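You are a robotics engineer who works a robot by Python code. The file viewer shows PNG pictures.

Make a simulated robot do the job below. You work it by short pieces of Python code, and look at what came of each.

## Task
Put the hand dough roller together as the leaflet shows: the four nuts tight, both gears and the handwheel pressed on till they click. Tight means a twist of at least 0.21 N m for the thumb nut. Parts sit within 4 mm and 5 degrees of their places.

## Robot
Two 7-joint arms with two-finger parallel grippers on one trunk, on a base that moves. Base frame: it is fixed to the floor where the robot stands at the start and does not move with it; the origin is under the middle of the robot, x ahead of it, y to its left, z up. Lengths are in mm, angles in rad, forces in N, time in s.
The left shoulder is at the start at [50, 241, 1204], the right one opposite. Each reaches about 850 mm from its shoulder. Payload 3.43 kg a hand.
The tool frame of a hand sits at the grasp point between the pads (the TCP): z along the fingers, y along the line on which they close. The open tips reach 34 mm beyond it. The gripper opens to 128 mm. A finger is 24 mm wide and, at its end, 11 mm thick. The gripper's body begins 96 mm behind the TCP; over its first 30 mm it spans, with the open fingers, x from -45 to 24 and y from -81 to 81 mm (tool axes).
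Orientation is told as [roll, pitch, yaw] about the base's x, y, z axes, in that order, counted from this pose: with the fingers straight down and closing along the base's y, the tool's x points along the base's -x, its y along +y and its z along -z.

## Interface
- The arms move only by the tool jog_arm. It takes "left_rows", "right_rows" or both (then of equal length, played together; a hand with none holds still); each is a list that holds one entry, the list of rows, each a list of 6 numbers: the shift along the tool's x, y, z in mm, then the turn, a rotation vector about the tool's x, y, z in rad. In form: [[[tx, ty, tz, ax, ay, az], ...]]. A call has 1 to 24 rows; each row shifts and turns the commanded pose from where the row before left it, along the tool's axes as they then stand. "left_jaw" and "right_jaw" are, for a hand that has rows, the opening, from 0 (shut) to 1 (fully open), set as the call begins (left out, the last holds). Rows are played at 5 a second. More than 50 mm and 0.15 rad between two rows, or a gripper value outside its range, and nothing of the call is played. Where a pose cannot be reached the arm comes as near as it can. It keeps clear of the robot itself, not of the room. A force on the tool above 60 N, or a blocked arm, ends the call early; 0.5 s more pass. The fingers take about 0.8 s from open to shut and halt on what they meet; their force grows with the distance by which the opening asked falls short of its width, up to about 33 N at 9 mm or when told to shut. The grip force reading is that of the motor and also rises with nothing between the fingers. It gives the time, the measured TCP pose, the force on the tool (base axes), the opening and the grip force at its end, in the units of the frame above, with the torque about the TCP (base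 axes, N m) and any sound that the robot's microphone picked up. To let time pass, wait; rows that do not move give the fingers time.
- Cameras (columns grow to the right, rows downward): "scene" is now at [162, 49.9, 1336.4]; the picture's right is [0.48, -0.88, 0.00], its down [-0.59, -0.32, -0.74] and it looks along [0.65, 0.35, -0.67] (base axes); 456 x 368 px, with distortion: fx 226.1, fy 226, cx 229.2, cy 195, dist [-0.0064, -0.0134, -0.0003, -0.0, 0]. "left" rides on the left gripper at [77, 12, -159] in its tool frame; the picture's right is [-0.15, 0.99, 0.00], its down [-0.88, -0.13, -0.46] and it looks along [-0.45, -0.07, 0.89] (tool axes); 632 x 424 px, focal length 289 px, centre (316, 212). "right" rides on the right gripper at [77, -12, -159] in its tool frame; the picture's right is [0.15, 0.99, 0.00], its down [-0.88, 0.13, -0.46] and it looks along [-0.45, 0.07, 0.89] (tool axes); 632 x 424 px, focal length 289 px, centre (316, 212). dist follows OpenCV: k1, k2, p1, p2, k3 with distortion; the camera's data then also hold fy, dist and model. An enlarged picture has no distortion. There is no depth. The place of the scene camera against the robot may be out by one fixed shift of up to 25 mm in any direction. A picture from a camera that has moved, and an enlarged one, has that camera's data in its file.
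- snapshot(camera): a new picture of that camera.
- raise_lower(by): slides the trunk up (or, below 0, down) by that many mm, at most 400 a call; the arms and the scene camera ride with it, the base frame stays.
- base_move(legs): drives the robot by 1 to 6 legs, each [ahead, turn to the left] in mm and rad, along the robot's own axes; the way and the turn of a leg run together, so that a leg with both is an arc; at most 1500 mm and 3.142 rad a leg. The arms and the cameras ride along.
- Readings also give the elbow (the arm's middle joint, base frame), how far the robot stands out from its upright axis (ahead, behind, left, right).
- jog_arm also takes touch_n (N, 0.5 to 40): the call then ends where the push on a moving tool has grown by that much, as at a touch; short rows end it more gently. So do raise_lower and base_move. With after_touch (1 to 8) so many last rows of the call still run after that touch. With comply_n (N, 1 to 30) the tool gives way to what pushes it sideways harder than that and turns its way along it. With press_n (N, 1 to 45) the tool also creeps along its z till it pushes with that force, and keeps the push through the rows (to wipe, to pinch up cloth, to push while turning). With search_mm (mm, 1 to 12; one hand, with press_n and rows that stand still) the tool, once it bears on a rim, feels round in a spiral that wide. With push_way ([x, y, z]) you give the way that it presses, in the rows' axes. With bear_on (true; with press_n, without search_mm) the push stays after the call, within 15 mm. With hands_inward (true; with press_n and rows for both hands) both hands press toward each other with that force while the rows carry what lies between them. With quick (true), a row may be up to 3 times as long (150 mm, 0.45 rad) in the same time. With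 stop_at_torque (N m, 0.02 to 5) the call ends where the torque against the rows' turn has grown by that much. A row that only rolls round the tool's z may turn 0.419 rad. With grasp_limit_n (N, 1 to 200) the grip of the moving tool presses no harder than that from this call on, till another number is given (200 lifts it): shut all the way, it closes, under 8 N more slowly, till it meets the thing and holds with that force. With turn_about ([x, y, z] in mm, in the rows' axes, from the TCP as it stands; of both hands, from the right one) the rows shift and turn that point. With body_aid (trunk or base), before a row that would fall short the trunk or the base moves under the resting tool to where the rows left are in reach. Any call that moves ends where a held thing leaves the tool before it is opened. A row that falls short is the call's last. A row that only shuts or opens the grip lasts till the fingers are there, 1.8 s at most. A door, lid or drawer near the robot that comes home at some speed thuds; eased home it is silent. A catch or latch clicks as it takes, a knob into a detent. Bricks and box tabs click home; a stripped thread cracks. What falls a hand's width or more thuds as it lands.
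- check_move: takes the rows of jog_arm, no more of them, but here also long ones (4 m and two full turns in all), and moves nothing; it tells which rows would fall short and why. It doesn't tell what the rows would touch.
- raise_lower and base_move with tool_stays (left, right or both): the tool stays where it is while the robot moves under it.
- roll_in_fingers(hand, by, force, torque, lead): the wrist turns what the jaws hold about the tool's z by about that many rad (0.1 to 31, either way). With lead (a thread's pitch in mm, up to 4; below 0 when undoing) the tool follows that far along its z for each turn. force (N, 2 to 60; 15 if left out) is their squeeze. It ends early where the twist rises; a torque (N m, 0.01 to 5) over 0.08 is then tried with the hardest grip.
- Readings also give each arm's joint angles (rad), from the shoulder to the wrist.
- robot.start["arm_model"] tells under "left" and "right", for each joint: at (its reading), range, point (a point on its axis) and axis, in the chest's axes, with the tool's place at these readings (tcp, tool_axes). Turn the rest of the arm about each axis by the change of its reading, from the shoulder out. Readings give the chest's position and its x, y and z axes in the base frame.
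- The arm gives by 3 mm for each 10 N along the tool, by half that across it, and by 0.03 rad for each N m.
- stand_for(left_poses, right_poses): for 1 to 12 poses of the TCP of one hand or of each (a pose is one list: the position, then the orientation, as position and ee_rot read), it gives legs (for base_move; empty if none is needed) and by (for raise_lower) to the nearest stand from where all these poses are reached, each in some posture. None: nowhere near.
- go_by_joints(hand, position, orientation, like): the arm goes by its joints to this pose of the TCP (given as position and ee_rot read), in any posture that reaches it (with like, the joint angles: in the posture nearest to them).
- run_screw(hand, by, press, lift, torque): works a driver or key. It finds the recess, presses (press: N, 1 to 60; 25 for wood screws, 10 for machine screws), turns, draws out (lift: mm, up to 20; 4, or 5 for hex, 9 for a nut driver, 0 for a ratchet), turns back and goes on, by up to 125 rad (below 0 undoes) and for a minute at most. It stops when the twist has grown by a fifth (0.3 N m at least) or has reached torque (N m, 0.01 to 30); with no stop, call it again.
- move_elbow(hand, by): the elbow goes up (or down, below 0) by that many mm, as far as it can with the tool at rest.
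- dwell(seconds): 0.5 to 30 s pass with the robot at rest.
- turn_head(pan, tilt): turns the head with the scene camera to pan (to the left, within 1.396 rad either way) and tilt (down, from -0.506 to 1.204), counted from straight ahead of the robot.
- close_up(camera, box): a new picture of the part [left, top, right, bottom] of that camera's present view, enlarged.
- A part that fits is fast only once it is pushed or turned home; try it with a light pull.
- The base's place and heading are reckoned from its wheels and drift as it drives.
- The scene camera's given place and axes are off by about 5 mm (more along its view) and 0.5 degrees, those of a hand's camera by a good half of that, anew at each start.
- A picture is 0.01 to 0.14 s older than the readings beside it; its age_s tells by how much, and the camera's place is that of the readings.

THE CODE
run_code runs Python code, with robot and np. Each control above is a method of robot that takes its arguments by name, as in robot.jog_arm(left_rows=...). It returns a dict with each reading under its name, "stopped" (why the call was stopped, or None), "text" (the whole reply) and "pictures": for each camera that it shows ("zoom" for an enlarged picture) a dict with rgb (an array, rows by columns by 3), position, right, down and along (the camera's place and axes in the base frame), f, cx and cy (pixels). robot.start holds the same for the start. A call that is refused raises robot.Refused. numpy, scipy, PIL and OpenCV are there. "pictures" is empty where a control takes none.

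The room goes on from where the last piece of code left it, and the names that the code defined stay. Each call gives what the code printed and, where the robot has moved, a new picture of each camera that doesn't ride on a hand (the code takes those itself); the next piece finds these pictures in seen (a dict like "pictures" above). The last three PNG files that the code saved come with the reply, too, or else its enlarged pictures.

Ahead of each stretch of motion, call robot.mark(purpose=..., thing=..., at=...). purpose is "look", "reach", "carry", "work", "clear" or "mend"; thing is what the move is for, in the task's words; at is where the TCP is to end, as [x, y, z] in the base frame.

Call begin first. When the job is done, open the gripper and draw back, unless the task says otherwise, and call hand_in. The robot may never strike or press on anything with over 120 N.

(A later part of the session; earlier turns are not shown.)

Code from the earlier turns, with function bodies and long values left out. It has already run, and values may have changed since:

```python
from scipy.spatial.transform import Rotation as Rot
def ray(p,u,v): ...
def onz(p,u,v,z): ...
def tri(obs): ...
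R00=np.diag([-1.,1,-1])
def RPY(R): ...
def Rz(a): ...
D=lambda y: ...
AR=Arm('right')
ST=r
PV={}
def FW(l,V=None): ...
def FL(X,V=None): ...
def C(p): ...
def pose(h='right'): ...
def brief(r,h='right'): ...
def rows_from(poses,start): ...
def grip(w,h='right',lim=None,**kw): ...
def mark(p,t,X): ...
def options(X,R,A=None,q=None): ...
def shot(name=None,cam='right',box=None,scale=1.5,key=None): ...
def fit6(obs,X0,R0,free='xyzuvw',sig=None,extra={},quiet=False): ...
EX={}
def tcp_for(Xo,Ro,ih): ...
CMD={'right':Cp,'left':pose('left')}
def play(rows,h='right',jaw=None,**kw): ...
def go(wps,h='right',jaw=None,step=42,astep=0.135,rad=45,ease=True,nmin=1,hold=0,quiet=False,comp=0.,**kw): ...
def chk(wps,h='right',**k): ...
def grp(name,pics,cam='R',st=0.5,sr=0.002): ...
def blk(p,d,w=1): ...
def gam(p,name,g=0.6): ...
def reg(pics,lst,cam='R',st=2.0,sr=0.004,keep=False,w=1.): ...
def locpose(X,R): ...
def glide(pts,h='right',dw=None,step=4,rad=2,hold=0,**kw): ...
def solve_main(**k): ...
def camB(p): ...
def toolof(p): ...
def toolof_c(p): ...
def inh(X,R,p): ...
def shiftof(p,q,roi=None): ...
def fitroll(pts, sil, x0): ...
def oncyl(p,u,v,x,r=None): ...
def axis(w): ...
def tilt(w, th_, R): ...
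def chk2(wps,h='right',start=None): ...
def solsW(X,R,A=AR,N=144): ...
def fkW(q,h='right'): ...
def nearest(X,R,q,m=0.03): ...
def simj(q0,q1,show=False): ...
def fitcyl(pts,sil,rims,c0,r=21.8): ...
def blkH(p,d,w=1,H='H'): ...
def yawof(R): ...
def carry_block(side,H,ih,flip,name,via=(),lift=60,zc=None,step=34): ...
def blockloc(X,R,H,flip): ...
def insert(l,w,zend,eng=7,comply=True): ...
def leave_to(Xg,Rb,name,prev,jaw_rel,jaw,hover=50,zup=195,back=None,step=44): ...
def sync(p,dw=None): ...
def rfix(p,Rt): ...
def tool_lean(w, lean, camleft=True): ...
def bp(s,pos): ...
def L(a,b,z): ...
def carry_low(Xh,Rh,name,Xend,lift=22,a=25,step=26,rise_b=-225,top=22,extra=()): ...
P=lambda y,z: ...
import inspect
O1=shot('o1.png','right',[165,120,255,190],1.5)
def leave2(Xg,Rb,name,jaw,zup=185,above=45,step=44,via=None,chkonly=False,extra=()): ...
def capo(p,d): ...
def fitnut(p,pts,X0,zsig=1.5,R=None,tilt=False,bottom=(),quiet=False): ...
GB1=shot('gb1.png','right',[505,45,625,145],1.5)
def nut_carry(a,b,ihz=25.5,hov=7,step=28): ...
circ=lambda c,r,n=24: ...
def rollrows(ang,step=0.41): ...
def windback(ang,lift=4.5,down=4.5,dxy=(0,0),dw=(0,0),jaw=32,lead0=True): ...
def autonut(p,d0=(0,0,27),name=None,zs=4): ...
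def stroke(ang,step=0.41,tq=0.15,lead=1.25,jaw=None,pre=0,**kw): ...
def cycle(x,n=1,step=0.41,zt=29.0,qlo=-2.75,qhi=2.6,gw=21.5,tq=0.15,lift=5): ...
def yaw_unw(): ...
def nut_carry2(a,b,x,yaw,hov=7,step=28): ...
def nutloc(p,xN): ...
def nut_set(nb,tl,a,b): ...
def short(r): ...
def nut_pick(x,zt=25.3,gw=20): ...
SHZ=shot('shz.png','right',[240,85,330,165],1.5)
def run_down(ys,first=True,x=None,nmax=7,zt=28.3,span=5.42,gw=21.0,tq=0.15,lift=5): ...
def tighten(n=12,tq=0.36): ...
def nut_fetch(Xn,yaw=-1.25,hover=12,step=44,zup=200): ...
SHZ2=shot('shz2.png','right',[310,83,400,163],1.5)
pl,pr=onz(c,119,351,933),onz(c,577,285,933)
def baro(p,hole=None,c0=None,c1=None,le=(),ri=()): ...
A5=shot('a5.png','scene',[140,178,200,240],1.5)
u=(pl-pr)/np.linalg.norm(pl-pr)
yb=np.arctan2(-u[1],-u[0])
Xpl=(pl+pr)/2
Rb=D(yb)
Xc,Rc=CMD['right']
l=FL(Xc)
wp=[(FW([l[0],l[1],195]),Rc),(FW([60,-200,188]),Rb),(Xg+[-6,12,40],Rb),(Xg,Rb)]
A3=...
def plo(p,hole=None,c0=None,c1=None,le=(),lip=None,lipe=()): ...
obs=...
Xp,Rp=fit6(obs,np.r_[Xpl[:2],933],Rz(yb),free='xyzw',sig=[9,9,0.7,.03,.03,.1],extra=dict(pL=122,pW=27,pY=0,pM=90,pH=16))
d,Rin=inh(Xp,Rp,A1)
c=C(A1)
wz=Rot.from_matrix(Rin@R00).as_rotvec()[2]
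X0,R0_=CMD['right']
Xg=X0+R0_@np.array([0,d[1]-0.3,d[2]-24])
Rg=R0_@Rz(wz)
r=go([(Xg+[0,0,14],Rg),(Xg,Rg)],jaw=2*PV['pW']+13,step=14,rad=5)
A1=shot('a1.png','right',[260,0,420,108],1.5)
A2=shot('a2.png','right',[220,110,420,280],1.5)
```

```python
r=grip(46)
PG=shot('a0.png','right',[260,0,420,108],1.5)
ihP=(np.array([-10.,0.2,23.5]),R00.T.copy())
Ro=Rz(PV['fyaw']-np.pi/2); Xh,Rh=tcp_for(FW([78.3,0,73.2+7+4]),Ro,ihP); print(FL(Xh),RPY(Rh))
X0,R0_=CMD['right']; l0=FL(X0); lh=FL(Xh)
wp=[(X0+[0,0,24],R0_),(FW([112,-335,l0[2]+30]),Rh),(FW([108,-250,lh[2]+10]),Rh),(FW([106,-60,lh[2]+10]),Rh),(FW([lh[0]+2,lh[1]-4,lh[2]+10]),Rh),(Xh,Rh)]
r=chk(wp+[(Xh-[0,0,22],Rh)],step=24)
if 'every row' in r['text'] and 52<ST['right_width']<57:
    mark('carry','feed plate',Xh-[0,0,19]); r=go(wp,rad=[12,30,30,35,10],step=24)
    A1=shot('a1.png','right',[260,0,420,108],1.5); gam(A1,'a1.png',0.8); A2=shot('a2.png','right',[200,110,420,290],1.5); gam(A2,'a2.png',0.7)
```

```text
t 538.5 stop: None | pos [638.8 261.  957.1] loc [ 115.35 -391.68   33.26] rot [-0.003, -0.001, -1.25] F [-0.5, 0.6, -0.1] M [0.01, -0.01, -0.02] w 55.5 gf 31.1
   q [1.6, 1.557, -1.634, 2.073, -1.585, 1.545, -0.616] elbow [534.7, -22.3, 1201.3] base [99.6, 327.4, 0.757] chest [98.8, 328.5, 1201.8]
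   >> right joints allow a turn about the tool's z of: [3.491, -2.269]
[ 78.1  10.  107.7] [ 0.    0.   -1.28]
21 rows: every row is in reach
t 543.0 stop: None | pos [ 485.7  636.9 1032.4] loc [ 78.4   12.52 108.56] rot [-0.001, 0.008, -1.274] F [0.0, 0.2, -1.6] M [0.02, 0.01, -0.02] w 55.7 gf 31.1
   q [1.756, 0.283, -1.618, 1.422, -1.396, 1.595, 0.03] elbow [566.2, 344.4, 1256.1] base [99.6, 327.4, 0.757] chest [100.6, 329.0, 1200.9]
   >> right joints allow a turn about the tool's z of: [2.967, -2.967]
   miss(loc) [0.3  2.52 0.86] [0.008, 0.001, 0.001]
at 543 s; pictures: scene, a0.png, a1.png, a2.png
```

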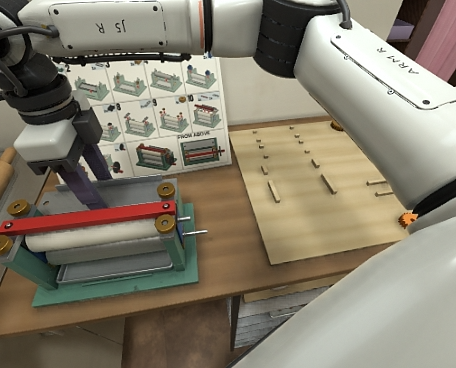

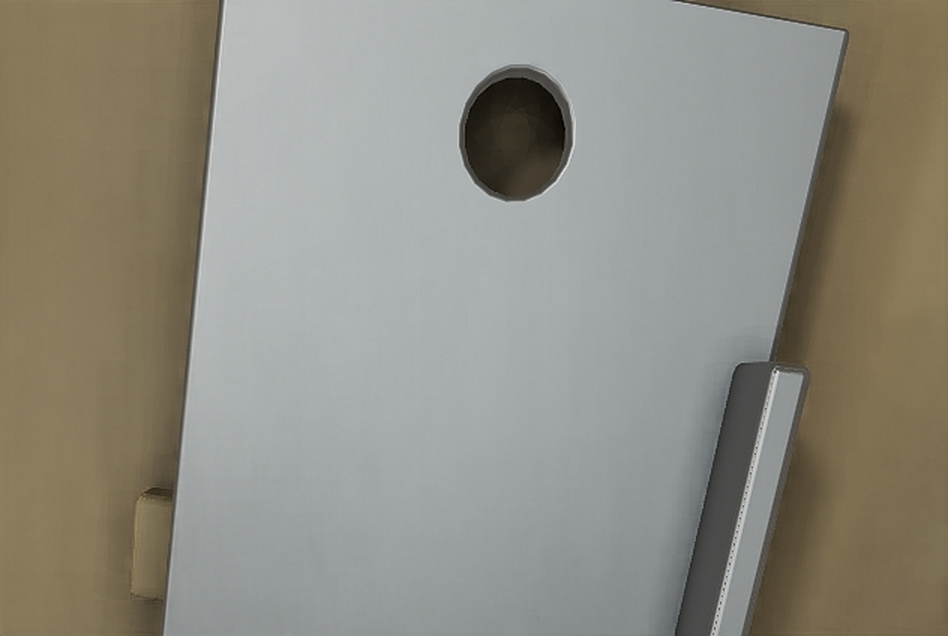

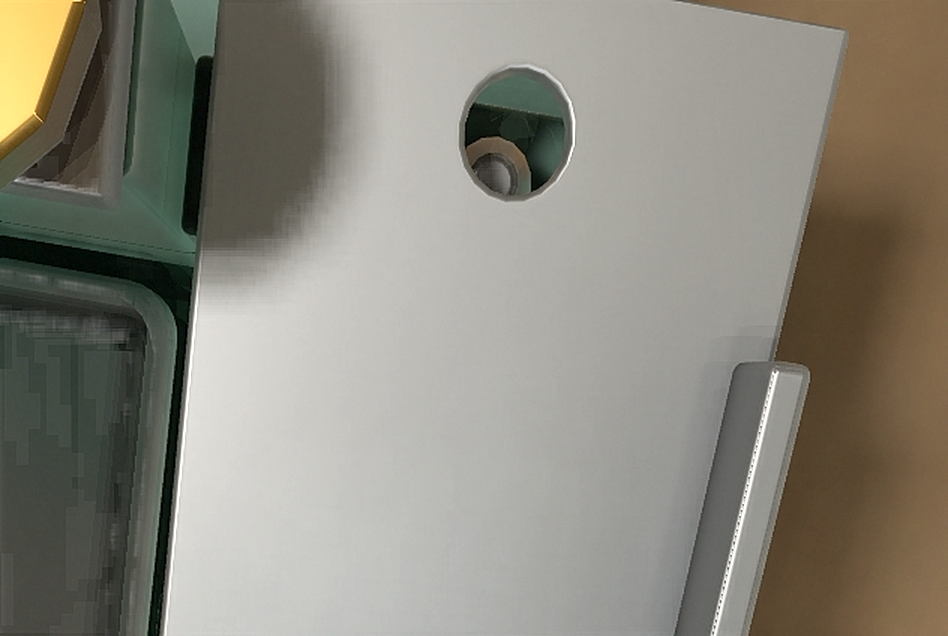

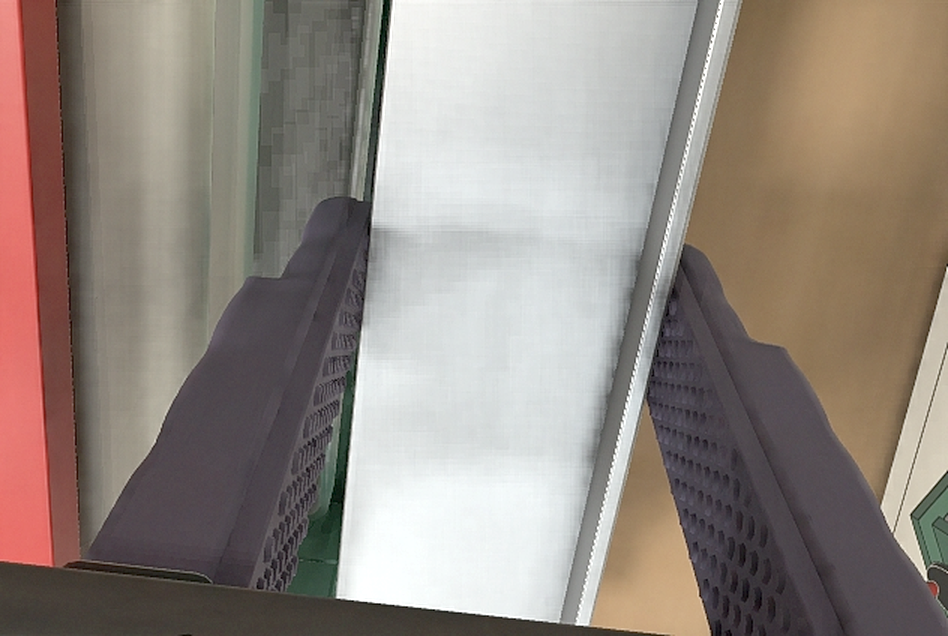

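```python
A4=shot('a4.png','right',[60,0,300,170],1.5); gam(A4,'a4.png',0.7)
A0=shot('a0.png','right',None,1.5); gam(A0,'a0.png',0.7)
A5=shot('a5.png','scene',[135,165,205,235],1.5); gam(A5,'a5.png',0.7)
```

```text
at 543 s; pictures: a4.png, a0.png, a5.png
```

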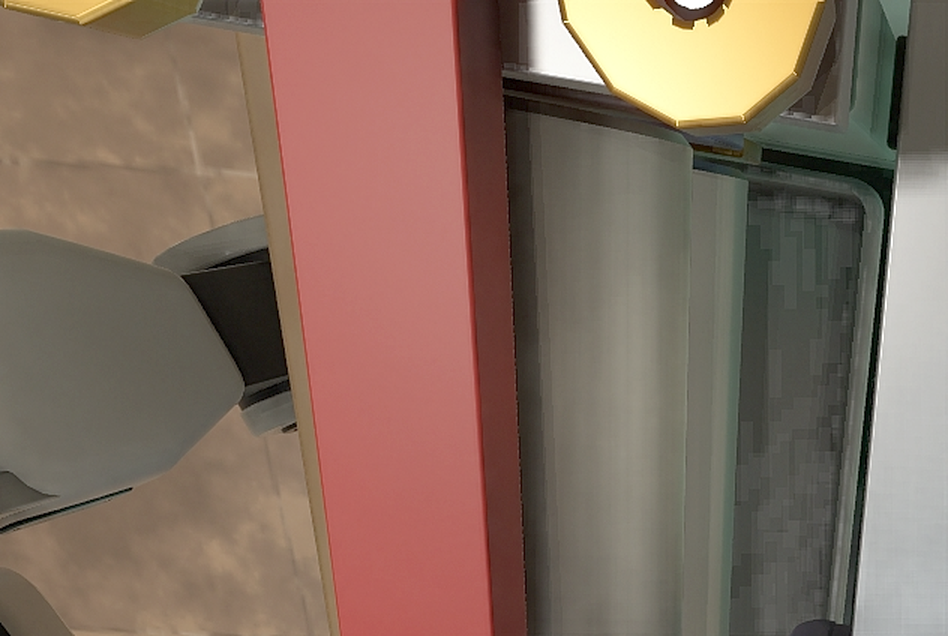

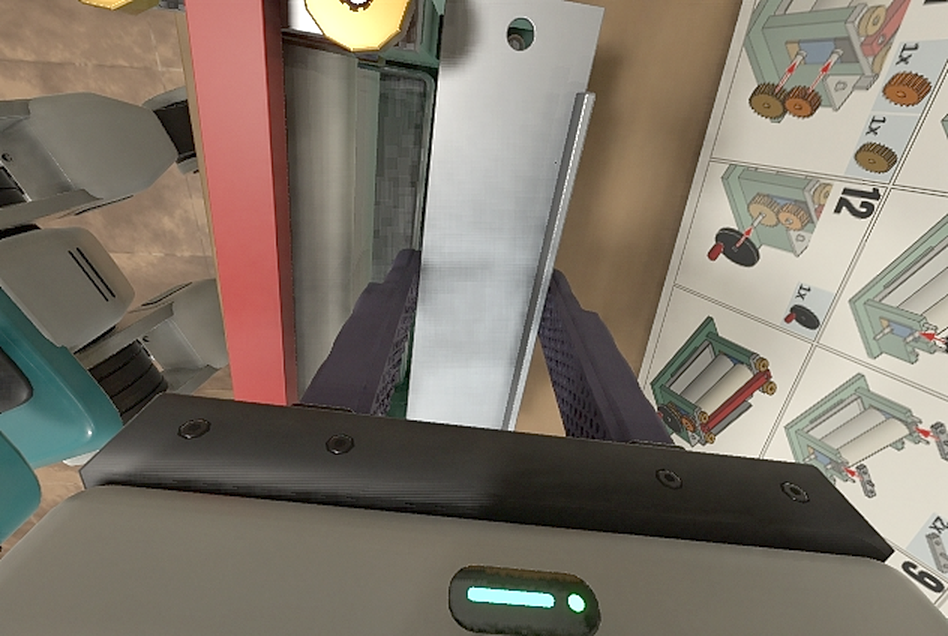

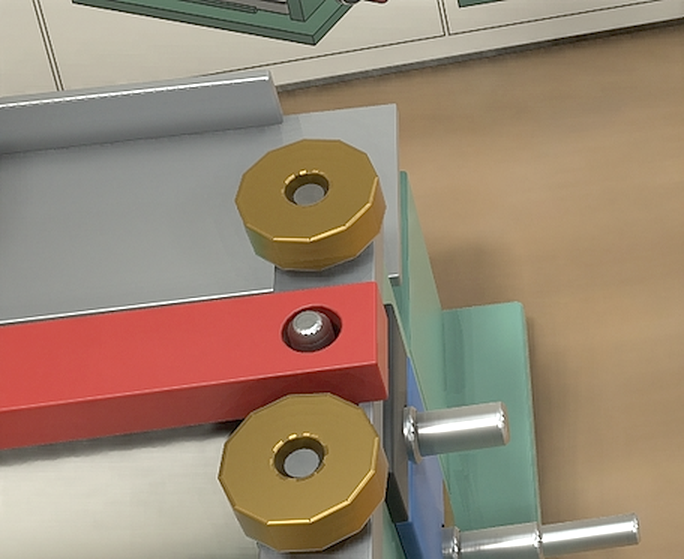

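```python
Xt,Rt=toolof_c(A1)
obs=plo(A1,(517,133),None,(848,31),[(218,0),(163,635)],(810,368),[(744,635)])+plo(A2,le=[(389,0),(336,598)],lipe=[(742,0),(588,625)])
Xp,Rp=fit6(obs,Xt+Rt@ihP[0],Rt@ihP[1],sig=[3,3,2,.01,.01,.1]); inh(Xp,Rp,A1)
hL,hR=[FL(Xp+Rp@[s*110,0,-4]) for s in(-1,1)]; pin=FL(onz(C(A1),494,176,PV['fz']+73.2)); print('holes bottom',hL,hR,'pin L',pin); locpose(Xp,Rp@Rz(np.pi/2))
c=C(A4); e=[FL(onz(C(p),*q,PV['fz']+133.5)) for p,q in((A4,(456,0)),(A4,(492,635)),(A2,(50,560)))]; print(e,(e[0][0]-e[2][0])/(e[0][1]-e[2][1]))
```

```text
fit rms 1.42 d [-1.65  0.09  2.11] [-0.016, -0.005, -0.001] {} sd [0.086, 0.111, 0.641, 0.009, 0.006, 0.001]
in hand [-8.35  0.29 21.39] [0.016, -0.005, 0.001]
holes bottom [ 77.47 113.64  82.09] [  78.08 -106.36   82.11] pin L [ 76.95 111.41  73.2 ]
loc [77.85  3.64 86.1 ] rot [-0.0, 0.02, 0.003]
[array([  7.3 , 105.09, 133.5 ]), array([  7.13,  36.69, 133.5 ]), array([  6.75, -23.76, 133.5 ])] 0.00429131177879674
at 543 s; pictures: none, as the robot has not moved
```

```python
r=glide([(-0.8,-2.2,-3.5),(-0.8,-2.2,-25)],dw=[-0.003,-0.004,-0.003],touch_n=5,step=4.2)
A1=shot('a1.png','right',[260,0,420,108],1.5); gam(A1,'a1.png',0.8)
A5=shot('a5.png','scene',[135,165,205,235],1.5); gam(A5,'a5.png',0.7)
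```

```text
t 545.0 stop: stopped in row 7 (right hand): the force on the tool changed by as much as was asked; the commanded pose now lies on the row's line, as far along as the tool got | pos [ 486.5  634.7 1012.5] loc [78.52 10.18 88.66] rot [0.006, -0.002, -1.28] F [0.3, -0.2, -1.4] M [0.03, 0.04, 0.03] w 55.7 gf 30.8
   q [1.728, 0.284, -1.641, 1.44, -1.424, 1.571, 0.049] elbow [564.6, 345.7, 1248.7] base [99.6, 327.4, 0.757] chest [100.4, 328.9, 1200.8]
   >> right joints allow a turn about the tool's z of: [2.967, -2.967]
   >> stopped in row 7 (right hand): the force on the tool changed by as much as was asked; the commanded pose now lies on the row's line, as far along as the tool got
   moved(loc) [  0.12  -2.34 -19.9 ] [-0.01, -0.007, -0.006] F loc [ 0.23 -0.28 -1.4 ] M loc [0.04 0.03 0.03]
at 545 s; pictures: scene, a1.png, a5.png
```

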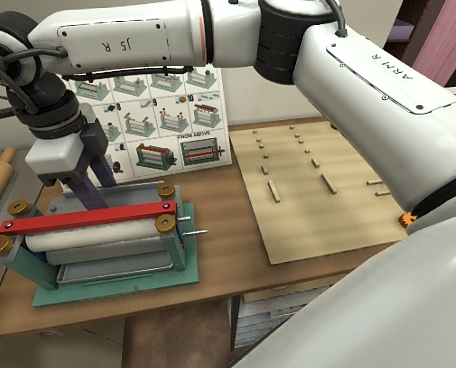

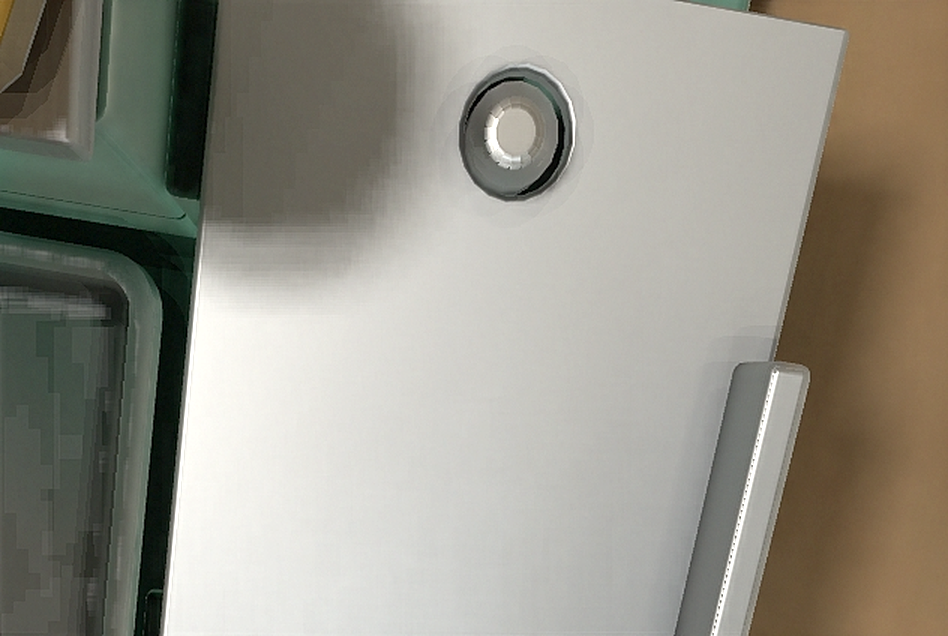

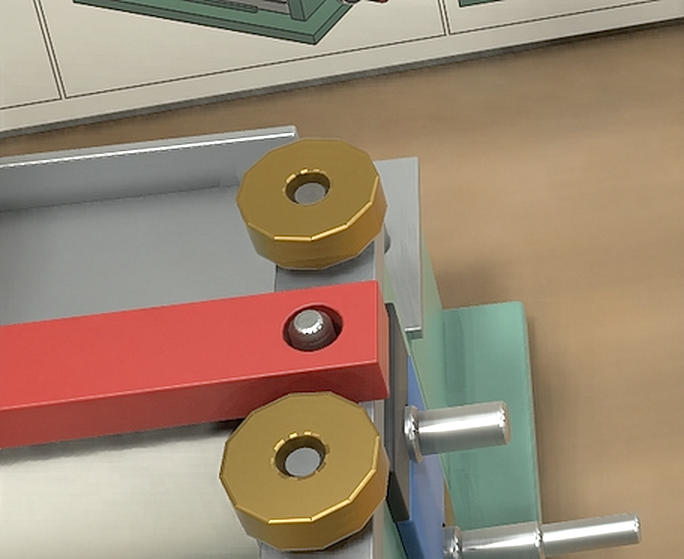

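```python
def gearobs(p,tips,N,hole=None,i0=0):
    o=[(p,f'gR*{np.cos(-(i+i0)*2*np.pi/N)},gR*{np.sin(-(i+i0)*2*np.pi/N)},0',*q) for i,q in enumerate(tips) if q]
    return o+([(p,'0,0,0',*hole)] if hole else [])
def gearfit0(p,tips,N,z,hole,gR):
    c=C(p); X0=onz(c,*hole,z); a0=np.angle(np.sum([np.exp(1j*(np.arctan2(*(onz(c,*q,z)-X0)[1::-1])+i*2*np.pi/N)) for i,q in enumerate(tips) if q]))
    X,R=fit6(gearobs(p,tips,N,hole),X0,Rz(a0),free='xyzw',sig=[9,9,.3,.03,.03,.2],extra=dict(gR=gR)); print(X,'tooth yaw',yawof(R)); return X,R
XO,RO_=gearfit0(O1,[(385,110),(462,119),(534,153),(596,203),(640,272),(660,342),(658,408),(635,472),(594,519),(535,548),(468,559),(398,549),(330,520),(270,471),(224,412),(198,344),(194,274),(213,208),(254,158),(314,121)],20,932,(429,342),22)
c=C(O1); print('hole',np.linalg.norm(onz(c,376,333,932)-onz(c,483,351,932)))
for z in(916,918,920): print(z,np.linalg.norm((onz(c,693,300,z)-XO)[:2]),np.linalg.norm((onz(c,441,79,z)-XO)[:2]))
XB,RB_=gearfit0(GB1,[(620,58),(683,57),(737,73),(781,104),(810,148),(822,203),(819,263),(800,328),(766,390),(720,447),(672,498),(613,536),(553,563),(495,577),(440,577),(391,565),(351,540),(319,503),(303,455),(299,398),(310,335),(336,273),(377,212),(429,153),(490,108),(556,75)],26,932,(555,332),28)
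# shafts from the two earlier zooms
for nm,q1,q2 in(('white end',(429,351),(489,337)),('steel end',(467,74),(446,56)),('steel step',(476,268),(445,254)),('white shoulder',(438,521),(487,511)),('steel shoulder',(487,415),(434,406))):
    X,e=tri([(C(SHZ),*q1),(C(SHZ2),*q2)]); print(nm,FL(X),e)
TH=np.radians(15)
def Rins(roll=0,th=TH):
    Rf=Rz(PV['fyaw']); z=np.array([0,np.cos(th),-np.sin(th)]); x=np.array([0,np.sin(th),np.cos(th)]); R=np.stack([x,np.cross(z,x),z],1)
    return Rf@Rot.from_rotvec([0,roll,0]).as_matrix()@R
def Rpick(yaw,th=TH): return D(yaw)@Rot.from_rotvec([0,-th,0]).as_matrix()
print(Rpick(-1.275).T@[0,0,-1],Rins().T@Rz(PV['fyaw'])@[0,1,0])
for z in(94,48):
    for b in(-165,-215): print(z,b,options(FW([0,b,z+7]),Rins()))
for X,y in((XO,-1.275),(XO,-1.9),(XB,-0.3),(XB,-0.8),(np.array([858,34,936.]),-0.6),(np.array([858,34,936.]),-1.2)): print(X,y,options(X+[0,0,25],Rpick(y)))
```

```text
fit rms 1.0 d [-0.06  0.02  0.  ] [0.0, 0.0, -0.0] {'gR': 21.31} sd [0.091, 0.119, 0.3, 0.001, 0.035]
[569.26  28.58 932.  ] tooth yaw 0.4645478432460326
hole 9.724187121771926
916 20.37452254593067 20.75277635704012
918 20.933775060593096 21.131343580275193
920 21.507630841263317 21.535005352867874
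fit rms 1.04 d [-0.05  0.03 -0.  ] [0.0, 0.0, -0.001] {'gR': 27.22} sd [0.067, 0.244, 0.3, 0.001, 0.044]
[929.17 113.58 932.  ] tooth yaw 1.3629142014128017
white end [   0.02 -141.53   93.18] [0.1, 0.1]
steel end [  -0.83 -165.1    46.51] [0.3, 0.3]
steel step [  -0.79 -142.69   46.38] [0.1, 0.1]
white shoulder [   0.07 -123.3    93.5 ] [0.1, 0.1]
steel shoulder [  -0.44 -122.54   37.52] [0.2, 0.2]
[0.26 0.   0.97] [ 0.26 -0.    0.97]
94 -165 near [1.96, 1.76, -2.43, 2.41, -0.48, 0.37, -1.6] best 0.11 [-0.17, 0.17, 0.5, 2.41, -1.59, 1.6, -0.81]
94 -215 near [2.2, 2.14, -2.47, 2.37, -0.85, 0.76, -1.29] best 0.14 [-0.23, 0.22, 0.68, 2.37, -1.41, 1.66, -0.87]
48 -165 near [-0.3, 0.18, 0.44, 2.32, -1.59, 1.5, -1.0] best 0.19 [-0.28, 0.15, 0.46, 2.32, -1.61, 1.54, -1.0]
48 -215 near [1.8, 1.87, -2.42, 2.29, -0.32, 0.54, -1.94] best 0.23 [-0.33, 0.19, 0.62, 2.29, -1.45, 1.61, -1.05]
[569.26  28.58 932.  ] -1.275 near [1.48, 2.29, -1.59, 2.36, -1.82, 1.6, -1.03] best 0.15 [1.3, 0.0, 1.51, 2.36, 1.8, 1.55, 2.85]
[569.26  28.58 932.  ] -1.9 near [1.51, 2.19, -1.6, 2.23, -1.7, 1.72, -0.44] best 0.28 [1.18, 0.03, 1.43, 2.23, 1.68, 1.69, -2.7]
[929.17 113.58 932.  ] -0.3 near [1.63, 1.28, -1.73, 0.86, -1.65, 1.29, -2.48] best 0.80 [1.63, 0.44, 1.74, 0.86, -1.68, -1.21, -0.24]
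[929.17 113.58 932.  ] -0.8 near [1.68, 1.16, -1.86, 0.72, -1.64, 1.36, -2.0] best 0.68 [1.53, 0.46, 1.58, 0.72, -1.64, -1.31, 0.4]
[858.  34. 936.] -0.6 near [1.54, 1.6, -1.58, 1.24, -1.78, 1.39, -2.12] best 0.80 [1.72, 0.4, 1.75, 1.24, -1.71, -1.14, -0.27]
[858.  34. 936.] -1.2 near [1.62, 1.48, -1.67, 1.09, -1.8, 1.53, -1.56] best 0.81 [1.69, 0.42, 1.76, 1.09, -1.91, -1.19, 0.51]
at 545 s; pictures: none, as the robot has not moved
```

```python
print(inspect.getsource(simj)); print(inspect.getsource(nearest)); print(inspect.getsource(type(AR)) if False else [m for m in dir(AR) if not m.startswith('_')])
qref=np.array([1.7,1.4,-1.6,2.0,-1.4,1.2,-0.8])
for th,ro in((15,0),(15,30),(25,30),(30,30),(35,30),(45,30),(35,20),(30,0)):
    R=Rins(np.radians(ro),np.radians(th)); print('th',th,'roll',ro,'x',(Rz(-PV['fyaw'])@R[:,0]).round(2).tolist())
    for z,b in((93.3,-128),(46.5,-128),(46.5,-185)):
        X=FW([0,b,z])-R[:,2]*29; print('    ',z,b,options(X,R,q=qref))
c=C(SHZ2)
for nm,z,q1,q2 in(('white',93.3,(446,420),(531,420)),('steel',46.5,(409,300),(483,300)),('steel thin',46.5,(416,150),(475,150))): print(nm,np.linalg.norm(onz(c,*q1,PV['fz']+z)-onz(c,*q2,PV['fz']+z)))
```

```text
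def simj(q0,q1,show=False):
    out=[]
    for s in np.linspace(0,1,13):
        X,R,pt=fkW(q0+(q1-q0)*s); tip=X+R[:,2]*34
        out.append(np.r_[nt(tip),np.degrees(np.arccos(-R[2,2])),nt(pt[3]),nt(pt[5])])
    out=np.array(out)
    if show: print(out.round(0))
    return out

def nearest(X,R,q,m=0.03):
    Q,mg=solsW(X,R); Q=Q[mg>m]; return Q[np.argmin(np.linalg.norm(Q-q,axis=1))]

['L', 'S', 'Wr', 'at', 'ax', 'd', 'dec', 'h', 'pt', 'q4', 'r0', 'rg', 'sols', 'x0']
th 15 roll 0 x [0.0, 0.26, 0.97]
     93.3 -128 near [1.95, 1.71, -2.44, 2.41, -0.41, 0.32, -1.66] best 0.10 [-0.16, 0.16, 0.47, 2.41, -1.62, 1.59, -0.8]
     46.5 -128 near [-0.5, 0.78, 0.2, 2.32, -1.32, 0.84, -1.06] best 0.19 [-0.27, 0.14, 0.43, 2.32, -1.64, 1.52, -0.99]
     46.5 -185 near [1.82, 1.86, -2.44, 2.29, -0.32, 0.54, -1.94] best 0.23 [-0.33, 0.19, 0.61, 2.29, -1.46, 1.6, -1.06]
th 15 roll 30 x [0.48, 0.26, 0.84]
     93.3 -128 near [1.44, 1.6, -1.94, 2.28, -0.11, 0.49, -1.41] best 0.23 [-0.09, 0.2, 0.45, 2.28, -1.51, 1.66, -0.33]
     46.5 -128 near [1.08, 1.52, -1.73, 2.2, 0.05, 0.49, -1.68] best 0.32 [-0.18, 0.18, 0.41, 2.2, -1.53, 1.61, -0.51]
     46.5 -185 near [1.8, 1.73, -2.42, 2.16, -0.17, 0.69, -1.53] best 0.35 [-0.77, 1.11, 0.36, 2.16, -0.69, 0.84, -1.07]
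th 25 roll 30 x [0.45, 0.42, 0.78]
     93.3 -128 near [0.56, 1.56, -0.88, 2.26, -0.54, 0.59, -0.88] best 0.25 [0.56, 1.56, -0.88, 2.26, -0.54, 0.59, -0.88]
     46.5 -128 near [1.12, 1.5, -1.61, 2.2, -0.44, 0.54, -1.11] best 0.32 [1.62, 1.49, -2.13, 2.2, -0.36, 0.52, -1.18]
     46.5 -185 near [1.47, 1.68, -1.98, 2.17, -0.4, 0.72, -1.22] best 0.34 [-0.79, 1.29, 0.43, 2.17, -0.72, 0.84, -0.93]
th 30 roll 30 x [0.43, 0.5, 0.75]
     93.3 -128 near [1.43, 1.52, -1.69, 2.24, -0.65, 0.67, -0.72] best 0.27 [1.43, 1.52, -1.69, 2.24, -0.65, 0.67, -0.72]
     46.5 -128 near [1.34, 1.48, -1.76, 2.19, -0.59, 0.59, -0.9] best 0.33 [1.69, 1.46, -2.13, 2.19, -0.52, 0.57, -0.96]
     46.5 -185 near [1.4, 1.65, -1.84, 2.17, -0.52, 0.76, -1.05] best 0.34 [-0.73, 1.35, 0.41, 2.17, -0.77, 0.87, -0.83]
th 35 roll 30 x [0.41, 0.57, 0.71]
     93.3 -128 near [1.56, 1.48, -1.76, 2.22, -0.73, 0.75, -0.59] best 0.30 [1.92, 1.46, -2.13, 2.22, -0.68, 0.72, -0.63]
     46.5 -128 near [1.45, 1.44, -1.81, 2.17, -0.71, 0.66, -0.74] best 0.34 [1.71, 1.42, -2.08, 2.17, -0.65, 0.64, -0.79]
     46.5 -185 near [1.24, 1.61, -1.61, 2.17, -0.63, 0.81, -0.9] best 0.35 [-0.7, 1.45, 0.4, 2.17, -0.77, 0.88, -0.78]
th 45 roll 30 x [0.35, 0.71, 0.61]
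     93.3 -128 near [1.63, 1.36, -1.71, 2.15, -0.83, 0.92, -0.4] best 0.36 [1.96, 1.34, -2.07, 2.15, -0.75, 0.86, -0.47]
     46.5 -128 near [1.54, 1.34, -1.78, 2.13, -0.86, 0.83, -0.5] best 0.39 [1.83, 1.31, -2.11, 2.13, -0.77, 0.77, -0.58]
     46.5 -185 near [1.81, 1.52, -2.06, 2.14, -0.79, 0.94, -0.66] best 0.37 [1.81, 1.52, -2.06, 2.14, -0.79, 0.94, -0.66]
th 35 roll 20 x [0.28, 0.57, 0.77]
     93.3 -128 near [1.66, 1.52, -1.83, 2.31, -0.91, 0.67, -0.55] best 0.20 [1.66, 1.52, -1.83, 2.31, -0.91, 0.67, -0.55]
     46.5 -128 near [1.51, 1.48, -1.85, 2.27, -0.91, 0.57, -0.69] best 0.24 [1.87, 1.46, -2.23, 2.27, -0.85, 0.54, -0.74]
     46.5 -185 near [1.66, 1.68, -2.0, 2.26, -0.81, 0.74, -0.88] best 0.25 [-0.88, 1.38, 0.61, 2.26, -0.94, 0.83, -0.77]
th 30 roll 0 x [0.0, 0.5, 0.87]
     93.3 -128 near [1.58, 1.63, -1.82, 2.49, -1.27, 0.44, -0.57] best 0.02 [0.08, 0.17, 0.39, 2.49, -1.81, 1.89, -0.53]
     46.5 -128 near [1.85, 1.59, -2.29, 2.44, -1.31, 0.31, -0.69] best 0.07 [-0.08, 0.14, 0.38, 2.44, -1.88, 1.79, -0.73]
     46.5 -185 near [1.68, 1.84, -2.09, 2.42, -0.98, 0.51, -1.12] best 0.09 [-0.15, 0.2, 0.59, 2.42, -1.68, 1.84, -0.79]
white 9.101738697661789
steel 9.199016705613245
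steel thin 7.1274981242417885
at 545 s; pictures: none, as the robot has not moved
```

```python
TH=np.radians(25)
def Rins(roll=0,th=None):
    th=TH if th is None else th
    Rf=Rz(PV['fyaw']); z=np.array([0,np.cos(th),-np.sin(th)]); x=np.array([0,np.sin(th),np.cos(th)]); R=np.stack([x,np.cross(z,x),z],1)
    return Rf@Rot.from_rotvec([0,roll,0]).as_matrix()@R
def Rpick(yaw,th=None): return D(yaw)@Rot.from_rotvec([0,-(TH if th is None else th),0]).as_matrix()
nT=np.array([np.sin(TH),0,np.cos(TH)]); hT=np.array([np.cos(TH),0,-np.sin(TH)])
dG=np.array([1.0,0.3,34])+hT*3.0-nT*7.8   # gear's top centre in tool axes
print(dG)
for y in(-1.577,-1.892,-2.206): print(y,options(XO-Rpick(y)@dG,Rpick(y),q=qref))
Rb=Rpick(-1.892); Xg=XO-Rb@dG; Xh=Xg+[0,0,24]
Ri=Rins(np.radians(25)); Xi=FW([0,-141.5-14-8,93.3])-Ri@dG
Xc,Rc=CMD['right']; l=FL(Xc)
from scipy.spatial.transform import Slerp
mix=lambda A,B,f: Slerp([0,1],Rot.from_matrix(np.array([A,B])))(f).as_matrix()
wp=[(FW([l[0]+2,l[1],135]),Rc),(FW([108,-60,150]),Rc),(FW([105,-220,150]),mix(Rc,Rb,.3)),(Xh+[10,20,50],mix(Rc,Rb,.95)),(Xh,Rb)]
r=chk(wp+[(Xg,Rb),(Xg+[0,0,30],Rb),((Xg+Xi)/2+[15,0,15],mix(Rb,Ri,.55)),(Xi,Ri),(Xi+Rz(PV['fyaw'])@[0,32,0],Ri)],astep=0.145)
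if 'every row' in r['text']:
    mark('clear','feed plate',wp[0][0]); grip(63)
    mark('reach','orange gear',Xg); r=go(wp,jaw=60,rad=[14,40,70,30],astep=0.145)
    A1=shot('a1.png','right',[255,120,385,240],1.5); gam(A1,'a1.png',0.8)
    A3=shot('a3.png','scene',[0,160,210,280],1.5); gam(A3,'a3.png',0.7)
```

```text
[ 0.42  0.3  25.66]
-1.577 near [1.4, 2.07, -1.58, 2.35, -1.85, 1.77, -0.53] best 0.17 [0.8, -0.1, 1.2, 2.35, 1.88, 1.84, -2.82]
-1.892 near [1.42, 2.01, -1.59, 2.22, -1.73, 1.83, -0.29] best 0.30 [1.03, -0.1, 1.32, 2.22, 1.66, 1.67, -2.53]
-2.206 near [1.44, 1.98, -1.59, 2.09, -1.62, 1.86, -0.07] best 0.42 [1.89, 0.02, 1.89, 2.09, 0.99, 0.91, -1.97]
31 rows: right hand would fall short: row 10, 11, 12, 13, 14, 15, 16, 17, 18, 19 (row 10: joint 3, 6 at its end (1 is at the shoulder); short by 18.0 mm and 0.017 rad; another posture of the arm reaches the last pose; with body_aid the robot looks for a place from which the rows are in reach)
at 545 s; pictures: scene
```

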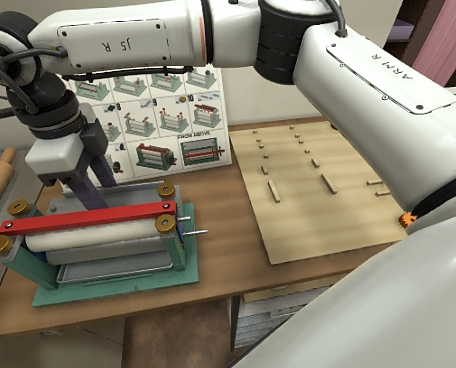

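```python
qi=np.array([1.3,1.5,-1.7,2.25,-0.6,0.6,-0.9])
for k in range(-9,6):
    y=-0.949+k*np.pi/10; Rb=Rpick(y); Xg=XO-Rb@dG; Xh=Xg+[0,0,24]
    wp=[(FW([l[0]+2,l[1],135]),Rc),(FW([108,-60,150]),Rc),(FW([105,-220,150]),mix(Rc,Rb,.15)),(Xh+[20,20,30],mix(Rc,Rb,.9)),(Xh,Rb)]
    full=wp+[(Xg,Rb),(Xg+[0,0,30],Rb),((Xg+Xi)/2+[15,0,15],mix(Rb,Ri,.55)),(Xi,Ri),(Xi+Rz(PV['fyaw'])@[0,32,0],Ri)]
    print(round(y,2),options(Xg,Rb,q=qi)[:55],'|',chk2(full)[:120])
```

```text
-3.78 near [0.41, 2.24, -1.31, 1.75, -0.59, 1.17, 0.56] best  | every row is in reach
-3.46 near [0.54, 2.17, -1.25, 1.76, -0.83, 1.31, 0.49] best  | every row is in reach
-3.15 near [0.64, 2.1, -1.21, 1.8, -1.03, 1.43, 0.38] best 0. | every row is in reach
-2.83 near [0.79, 2.05, -1.22, 1.87, -1.22, 1.55, 0.26] best  | every row is in reach
-2.52 near [0.83, 2.02, -1.21, 1.97, -1.36, 1.6, 0.1] best 0. | every row is in reach
-2.21 near [0.9, 2.02, -1.24, 2.09, -1.5, 1.63, -0.07] best 0 | every row is in reach
-1.89 near [0.91, 2.05, -1.25, 2.22, -1.62, 1.6, -0.26] best  | every row is in reach
-1.58 near [0.92, 2.11, -1.28, 2.35, -1.75, 1.53, -0.48] best | every row is in reach
-1.26 near [0.93, 2.2, -1.33, 2.46, -1.88, 1.42, -0.71] best  | every row is in reach
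-0.95 none | right hand would fall short: row 5, 6, 7 (row 5: joint 4 at its end (1 is at the shoulder); short by 19.0 mm and 0.035 r
-0.63 none | right hand would fall short: row 4, 5, 6, 7, 8 (row 4: joint 4 at its end (1 is at the shoulder); short by 58.0 mm and 0
-0.32 none | right hand would fall short: row 4, 5, 6, 7, 8 (row 4: joint 4 at its end (1 is at the shoulder); short by 117.0 mm and 
-0.01 none | right hand would fall short: row 4, 5, 6, 7, 8 (row 4: joint 4 at its end (1 is at the shoulder); short by 148.0 mm and 
0.31 near [2.69, 0.54, 1.57, 2.42, -1.49, -0.83, -2.64] best | right hand would fall short: row 4, 5, 6, 7, 8 (row 4: joint 4 at its end (1 is at the shoulder); short by 159.0 mm and 
0.62 near [2.69, 0.59, 1.53, 2.29, 1.41, 0.92, 0.4] best 0.2 | right hand would fall short: row 4, 5, 6, 7, 8 (row 4: joint 4 at its end (1 is at the shoulder); short by 164.0 mm and
at 545 s; pictures: scene
```

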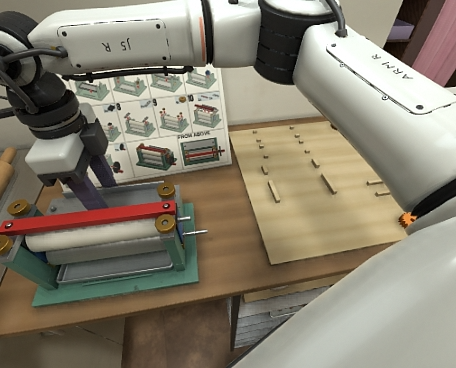

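```python
y=-0.949-5*np.pi/10; Rb=Rpick(y); Xg=XO-Rb@dG; Xh=Xg+[0,0,24]
wp=[(FW([l[0]+2,l[1],135]),Rc),(FW([108,-60,145]),mix(Rc,Rb,.05)),(FW([105,-230,135]),mix(Rc,Rb,.2)),(Xh+[15,25,25],mix(Rc,Rb,.92)),(Xh,Rb)]
r=chk(wp+[(Xg,Rb),(Xg+[0,0,30],Rb),((Xg+Xi)/2+[15,0,15],mix(Rb,Ri,.55)),(Xi,Ri),(Xi+Rz(PV['fyaw'])@[0,32,0],Ri)],astep=0.145); r2=chk(wp+[(Xg,Rb)])
if 'every row' in r['text'] and 'every row' in r2['text']:
    mark('clear','feed plate',wp[0][0]); grip(63)
    mark('reach','orange gear',Xg); r=go(wp,jaw=60,rad=[14,40,70,25],astep=0.145)
    A1=shot('a1.png','right',[255,120,385,240],1.5); gam(A1,'a1.png',0.8)
    A3=shot('a3.png','scene',[0,160,210,280],1.5); gam(A3,'a3.png',0.7)
```

```text
31 rows: every row is in reach
18 rows: every row is in reach
t 545.9 stop: None | pos [ 486.6  634.7 1012.6] loc [78.62 10.15 88.76] rot [0.006, -0.005, -1.281] F [0.3, 0.0, 0.0] M [0.0, -0.02, 0.02] w 62.3 gf 0.1
   q [1.728, 0.284, -1.639, 1.44, -1.424, 1.571, 0.049] elbow [564.6, 345.7, 1248.7] base [99.6, 327.4, 0.757] chest [100.5, 328.9, 1200.9]
   >> right joints allow a turn about the tool's z of: [2.967, -2.967]
t 550.1 stop: None | pos [580.1  33.7 978.6] loc [  -7.02 -592.02   54.76] rot [-0.001, -0.436, -2.515] F [-0.5, -0.2, 0.0] M [0.01, 0.01, -0.03] w 59.5 gf 0.1
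   q [1.117, 2.004, -1.314, 1.967, -1.41, 1.787, 0.108] elbow [427.2, -88.3, 1258.1] base [99.6, 327.4, 0.757] chest [99.0, 329.2, 1202.3]
   >> right joints allow a turn about the tool's z of: [2.793, -3.142]
   miss(loc) [ 2.05 -1.9  -0.84] [0.001, -0.0, 0.004]
at 550 s; pictures: scene, a1.png, a3.png
```

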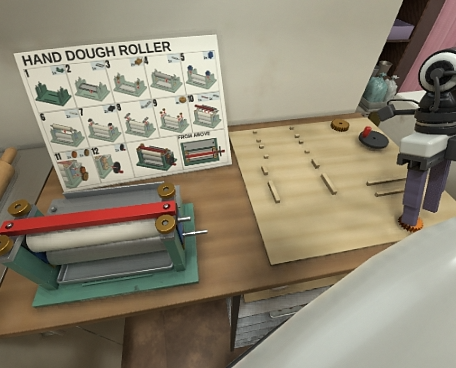

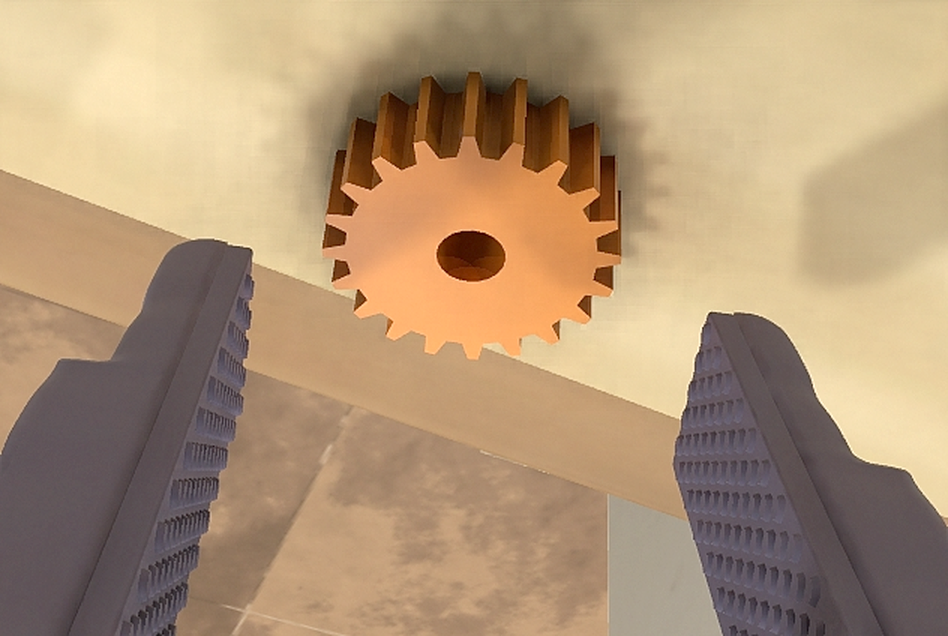

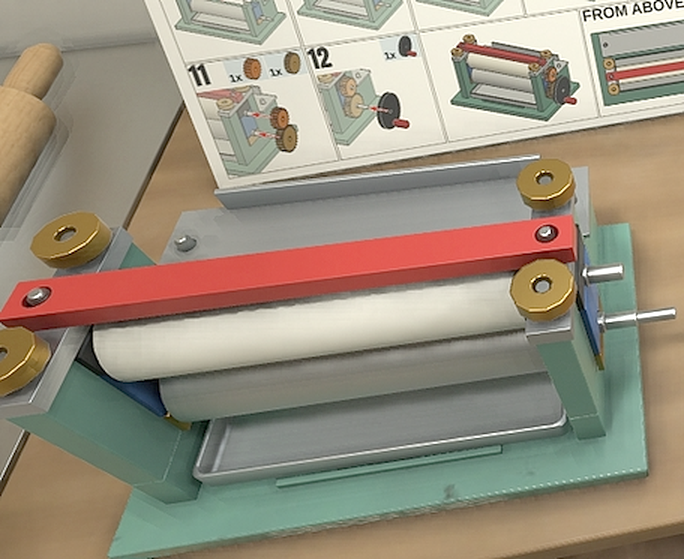

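```python
def gearfit(p,tips,N,hole,X0,R0,bot=(),free='xyzw',sig=(9,9,3,.03,.03,.2),extra={}):
    """X0,R0: a guess; R0's turn about its z is found from the tips"""
    c=C(p)
    def onp(q):
        o,d=ray(c,*q); n=R0[:,2]; return R0.T@(o+d*((X0-o)@n)/(d@n)-X0)
    h=onp(hole) if hole else np.zeros(3)
    a0=np.angle(np.sum([np.exp(1j*(np.arctan2(*(onp(q)-h)[1::-1])+i*2*np.pi/N)) for i,q in enumerate(tips) if q]))
    obs=gearobs(p,tips,N,hole)+[(p,f'gR*{np.cos(-i*2*np.pi/N)},gR*{np.sin(-i*2*np.pi/N)},-gH',*q) for i,q in bot]
    X,R=fit6(obs,X0+R0@h,R0@Rz(a0),free=free,sig=list(sig),extra=extra)
    Xt,Rt=toolof_c(p); d=Rt.T@(X-Xt); Rin=Rt.T@R; n=-Rin[:,2]
    ph=(np.arctan2(Rin[1,1],Rin[1,0])/(2*np.pi/N))%1
    print('top centre in hand',d,'axis in hand',n.round(3).tolist(),'closing line at tooth phase',round(ph,2)); return X,R,(d,Rin),ph
PV['gR']=21.31; PV['gH']=13.5
XO,RO_,ihG,ph=gearfit(A1,[(469,137),(519,144),(563,163),(596,190),(617,223),(621,259),(612,293),(589,321),(556,342),(516,354),(474,359),(430,352),(391,337),(357,314),(334,284),(323,251),(326,217),(344,185),(377,158),(420,142)],20,(471,256),XO,np.eye(3),bot=[(0,(474,71)),(1,(522,78)),(2,(564,97)),(19,(427,76)),(18,(386,94))],extra=dict(gH=13.5))
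print(XO,toolof_c(A1)[0],pose()[0],CMD['right'][0])
```

```text
fit rms 0.55 d [-2.83  0.14 -3.12] [0.0, 0.0, 0.001] {'gH': 13.96} sd [0.257, 0.035, 0.279, 0.002, 0.129]
top centre in hand [10.74 -0.66 49.  ] axis in hand [0.422, 0.003, 0.906] closing line at tooth phase 0.51
[568.05  27.73 928.88] [577.4   33.51 977.83] [580.1  33.7 978.6] [577.59  34.92 979.44]
at 550 s; pictures: none, as the robot has not moved
```

```python
PV['gH']=14.
X0,R0_=CMD['right']; Xg=X0+R0_@(ihG[0]-dG)
r=go([(Xg+[0,0,10],R0_),(Xg,R0_)],jaw=54,step=6,rad=3,ease=False,touch_n=4)
A1=shot('a1.png','right',[255,130,385,240],1.5); gam(A1,'a1.png',0.8)
```

```text
t 551.6 stop: None | pos [577.6  35.  954.4] loc [  -9.03 -590.05   30.56] rot [0.001, -0.436, -2.517] F [-0.4, 0.9, 3.6] M [-0.09, -0.02, 0.03] w 54.3 gf 0.0
   q [1.091, 1.988, -1.377, 1.972, -1.436, 1.703, 0.12] elbow [433.1, -88.0, 1255.3] base [99.6, 327.4, 0.757] chest [98.7, 329.4, 1202.4]
   >> right joints allow a turn about the tool's z of: [2.793, -3.142]
   miss(loc) [ 0.83 -0.67  0.47] [-0.001, -0.001, 0.003]
at 552 s; pictures: scene, a1.png
```

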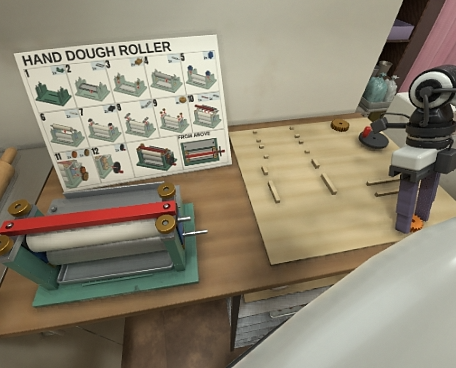

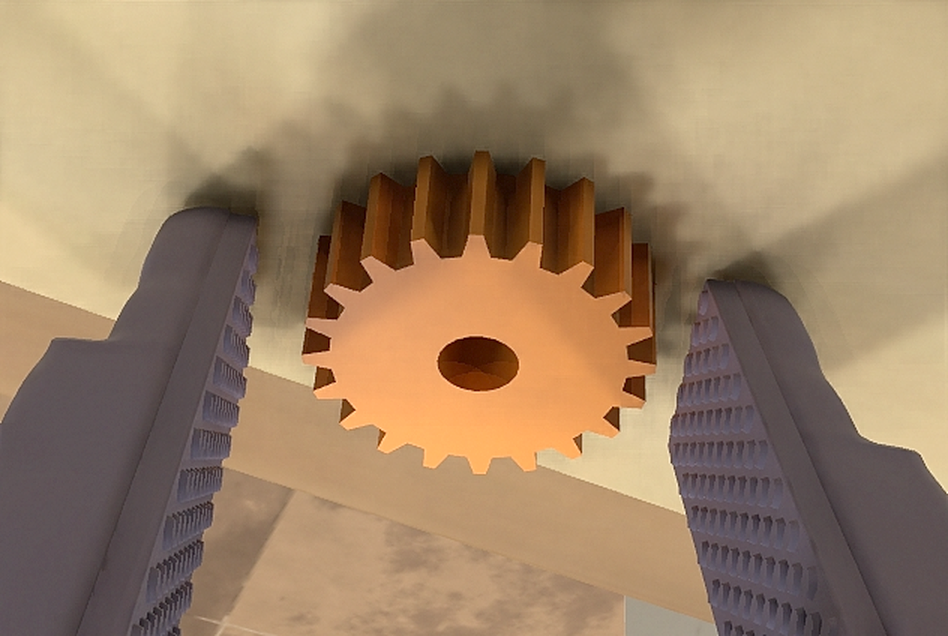

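```python
X0,R0_=CMD['right']
r=play(rows_from([(X0+[0,0,1.0],R0_)],CMD['right'])+[[0.]*6]*3,jaw=33.5); brief(r)
A1=shot('a1.png','right',[255,130,385,240],1.5); gam(A1,'a1.png',0.8)
```

```text
t 553.0 stop: None | pos [578.4  34.2 954. ] loc [  -8.5  -591.05   30.16] rot [-0.001, -0.436, -2.517] F [0.1, -0.8, 0.8] M [0.02, -0.01, 0.02] w 37.1 gf 14.3
   q [1.091, 1.986, -1.375, 1.969, -1.436, 1.705, 0.12] elbow [434.7, -85.8, 1253.5] base [99.6, 327.4, 0.757] chest [99.0, 329.2, 1202.3]
   >> right joints allow a turn about the tool's z of: [2.793, -3.142]
at 553 s; pictures: scene, a1.png
```

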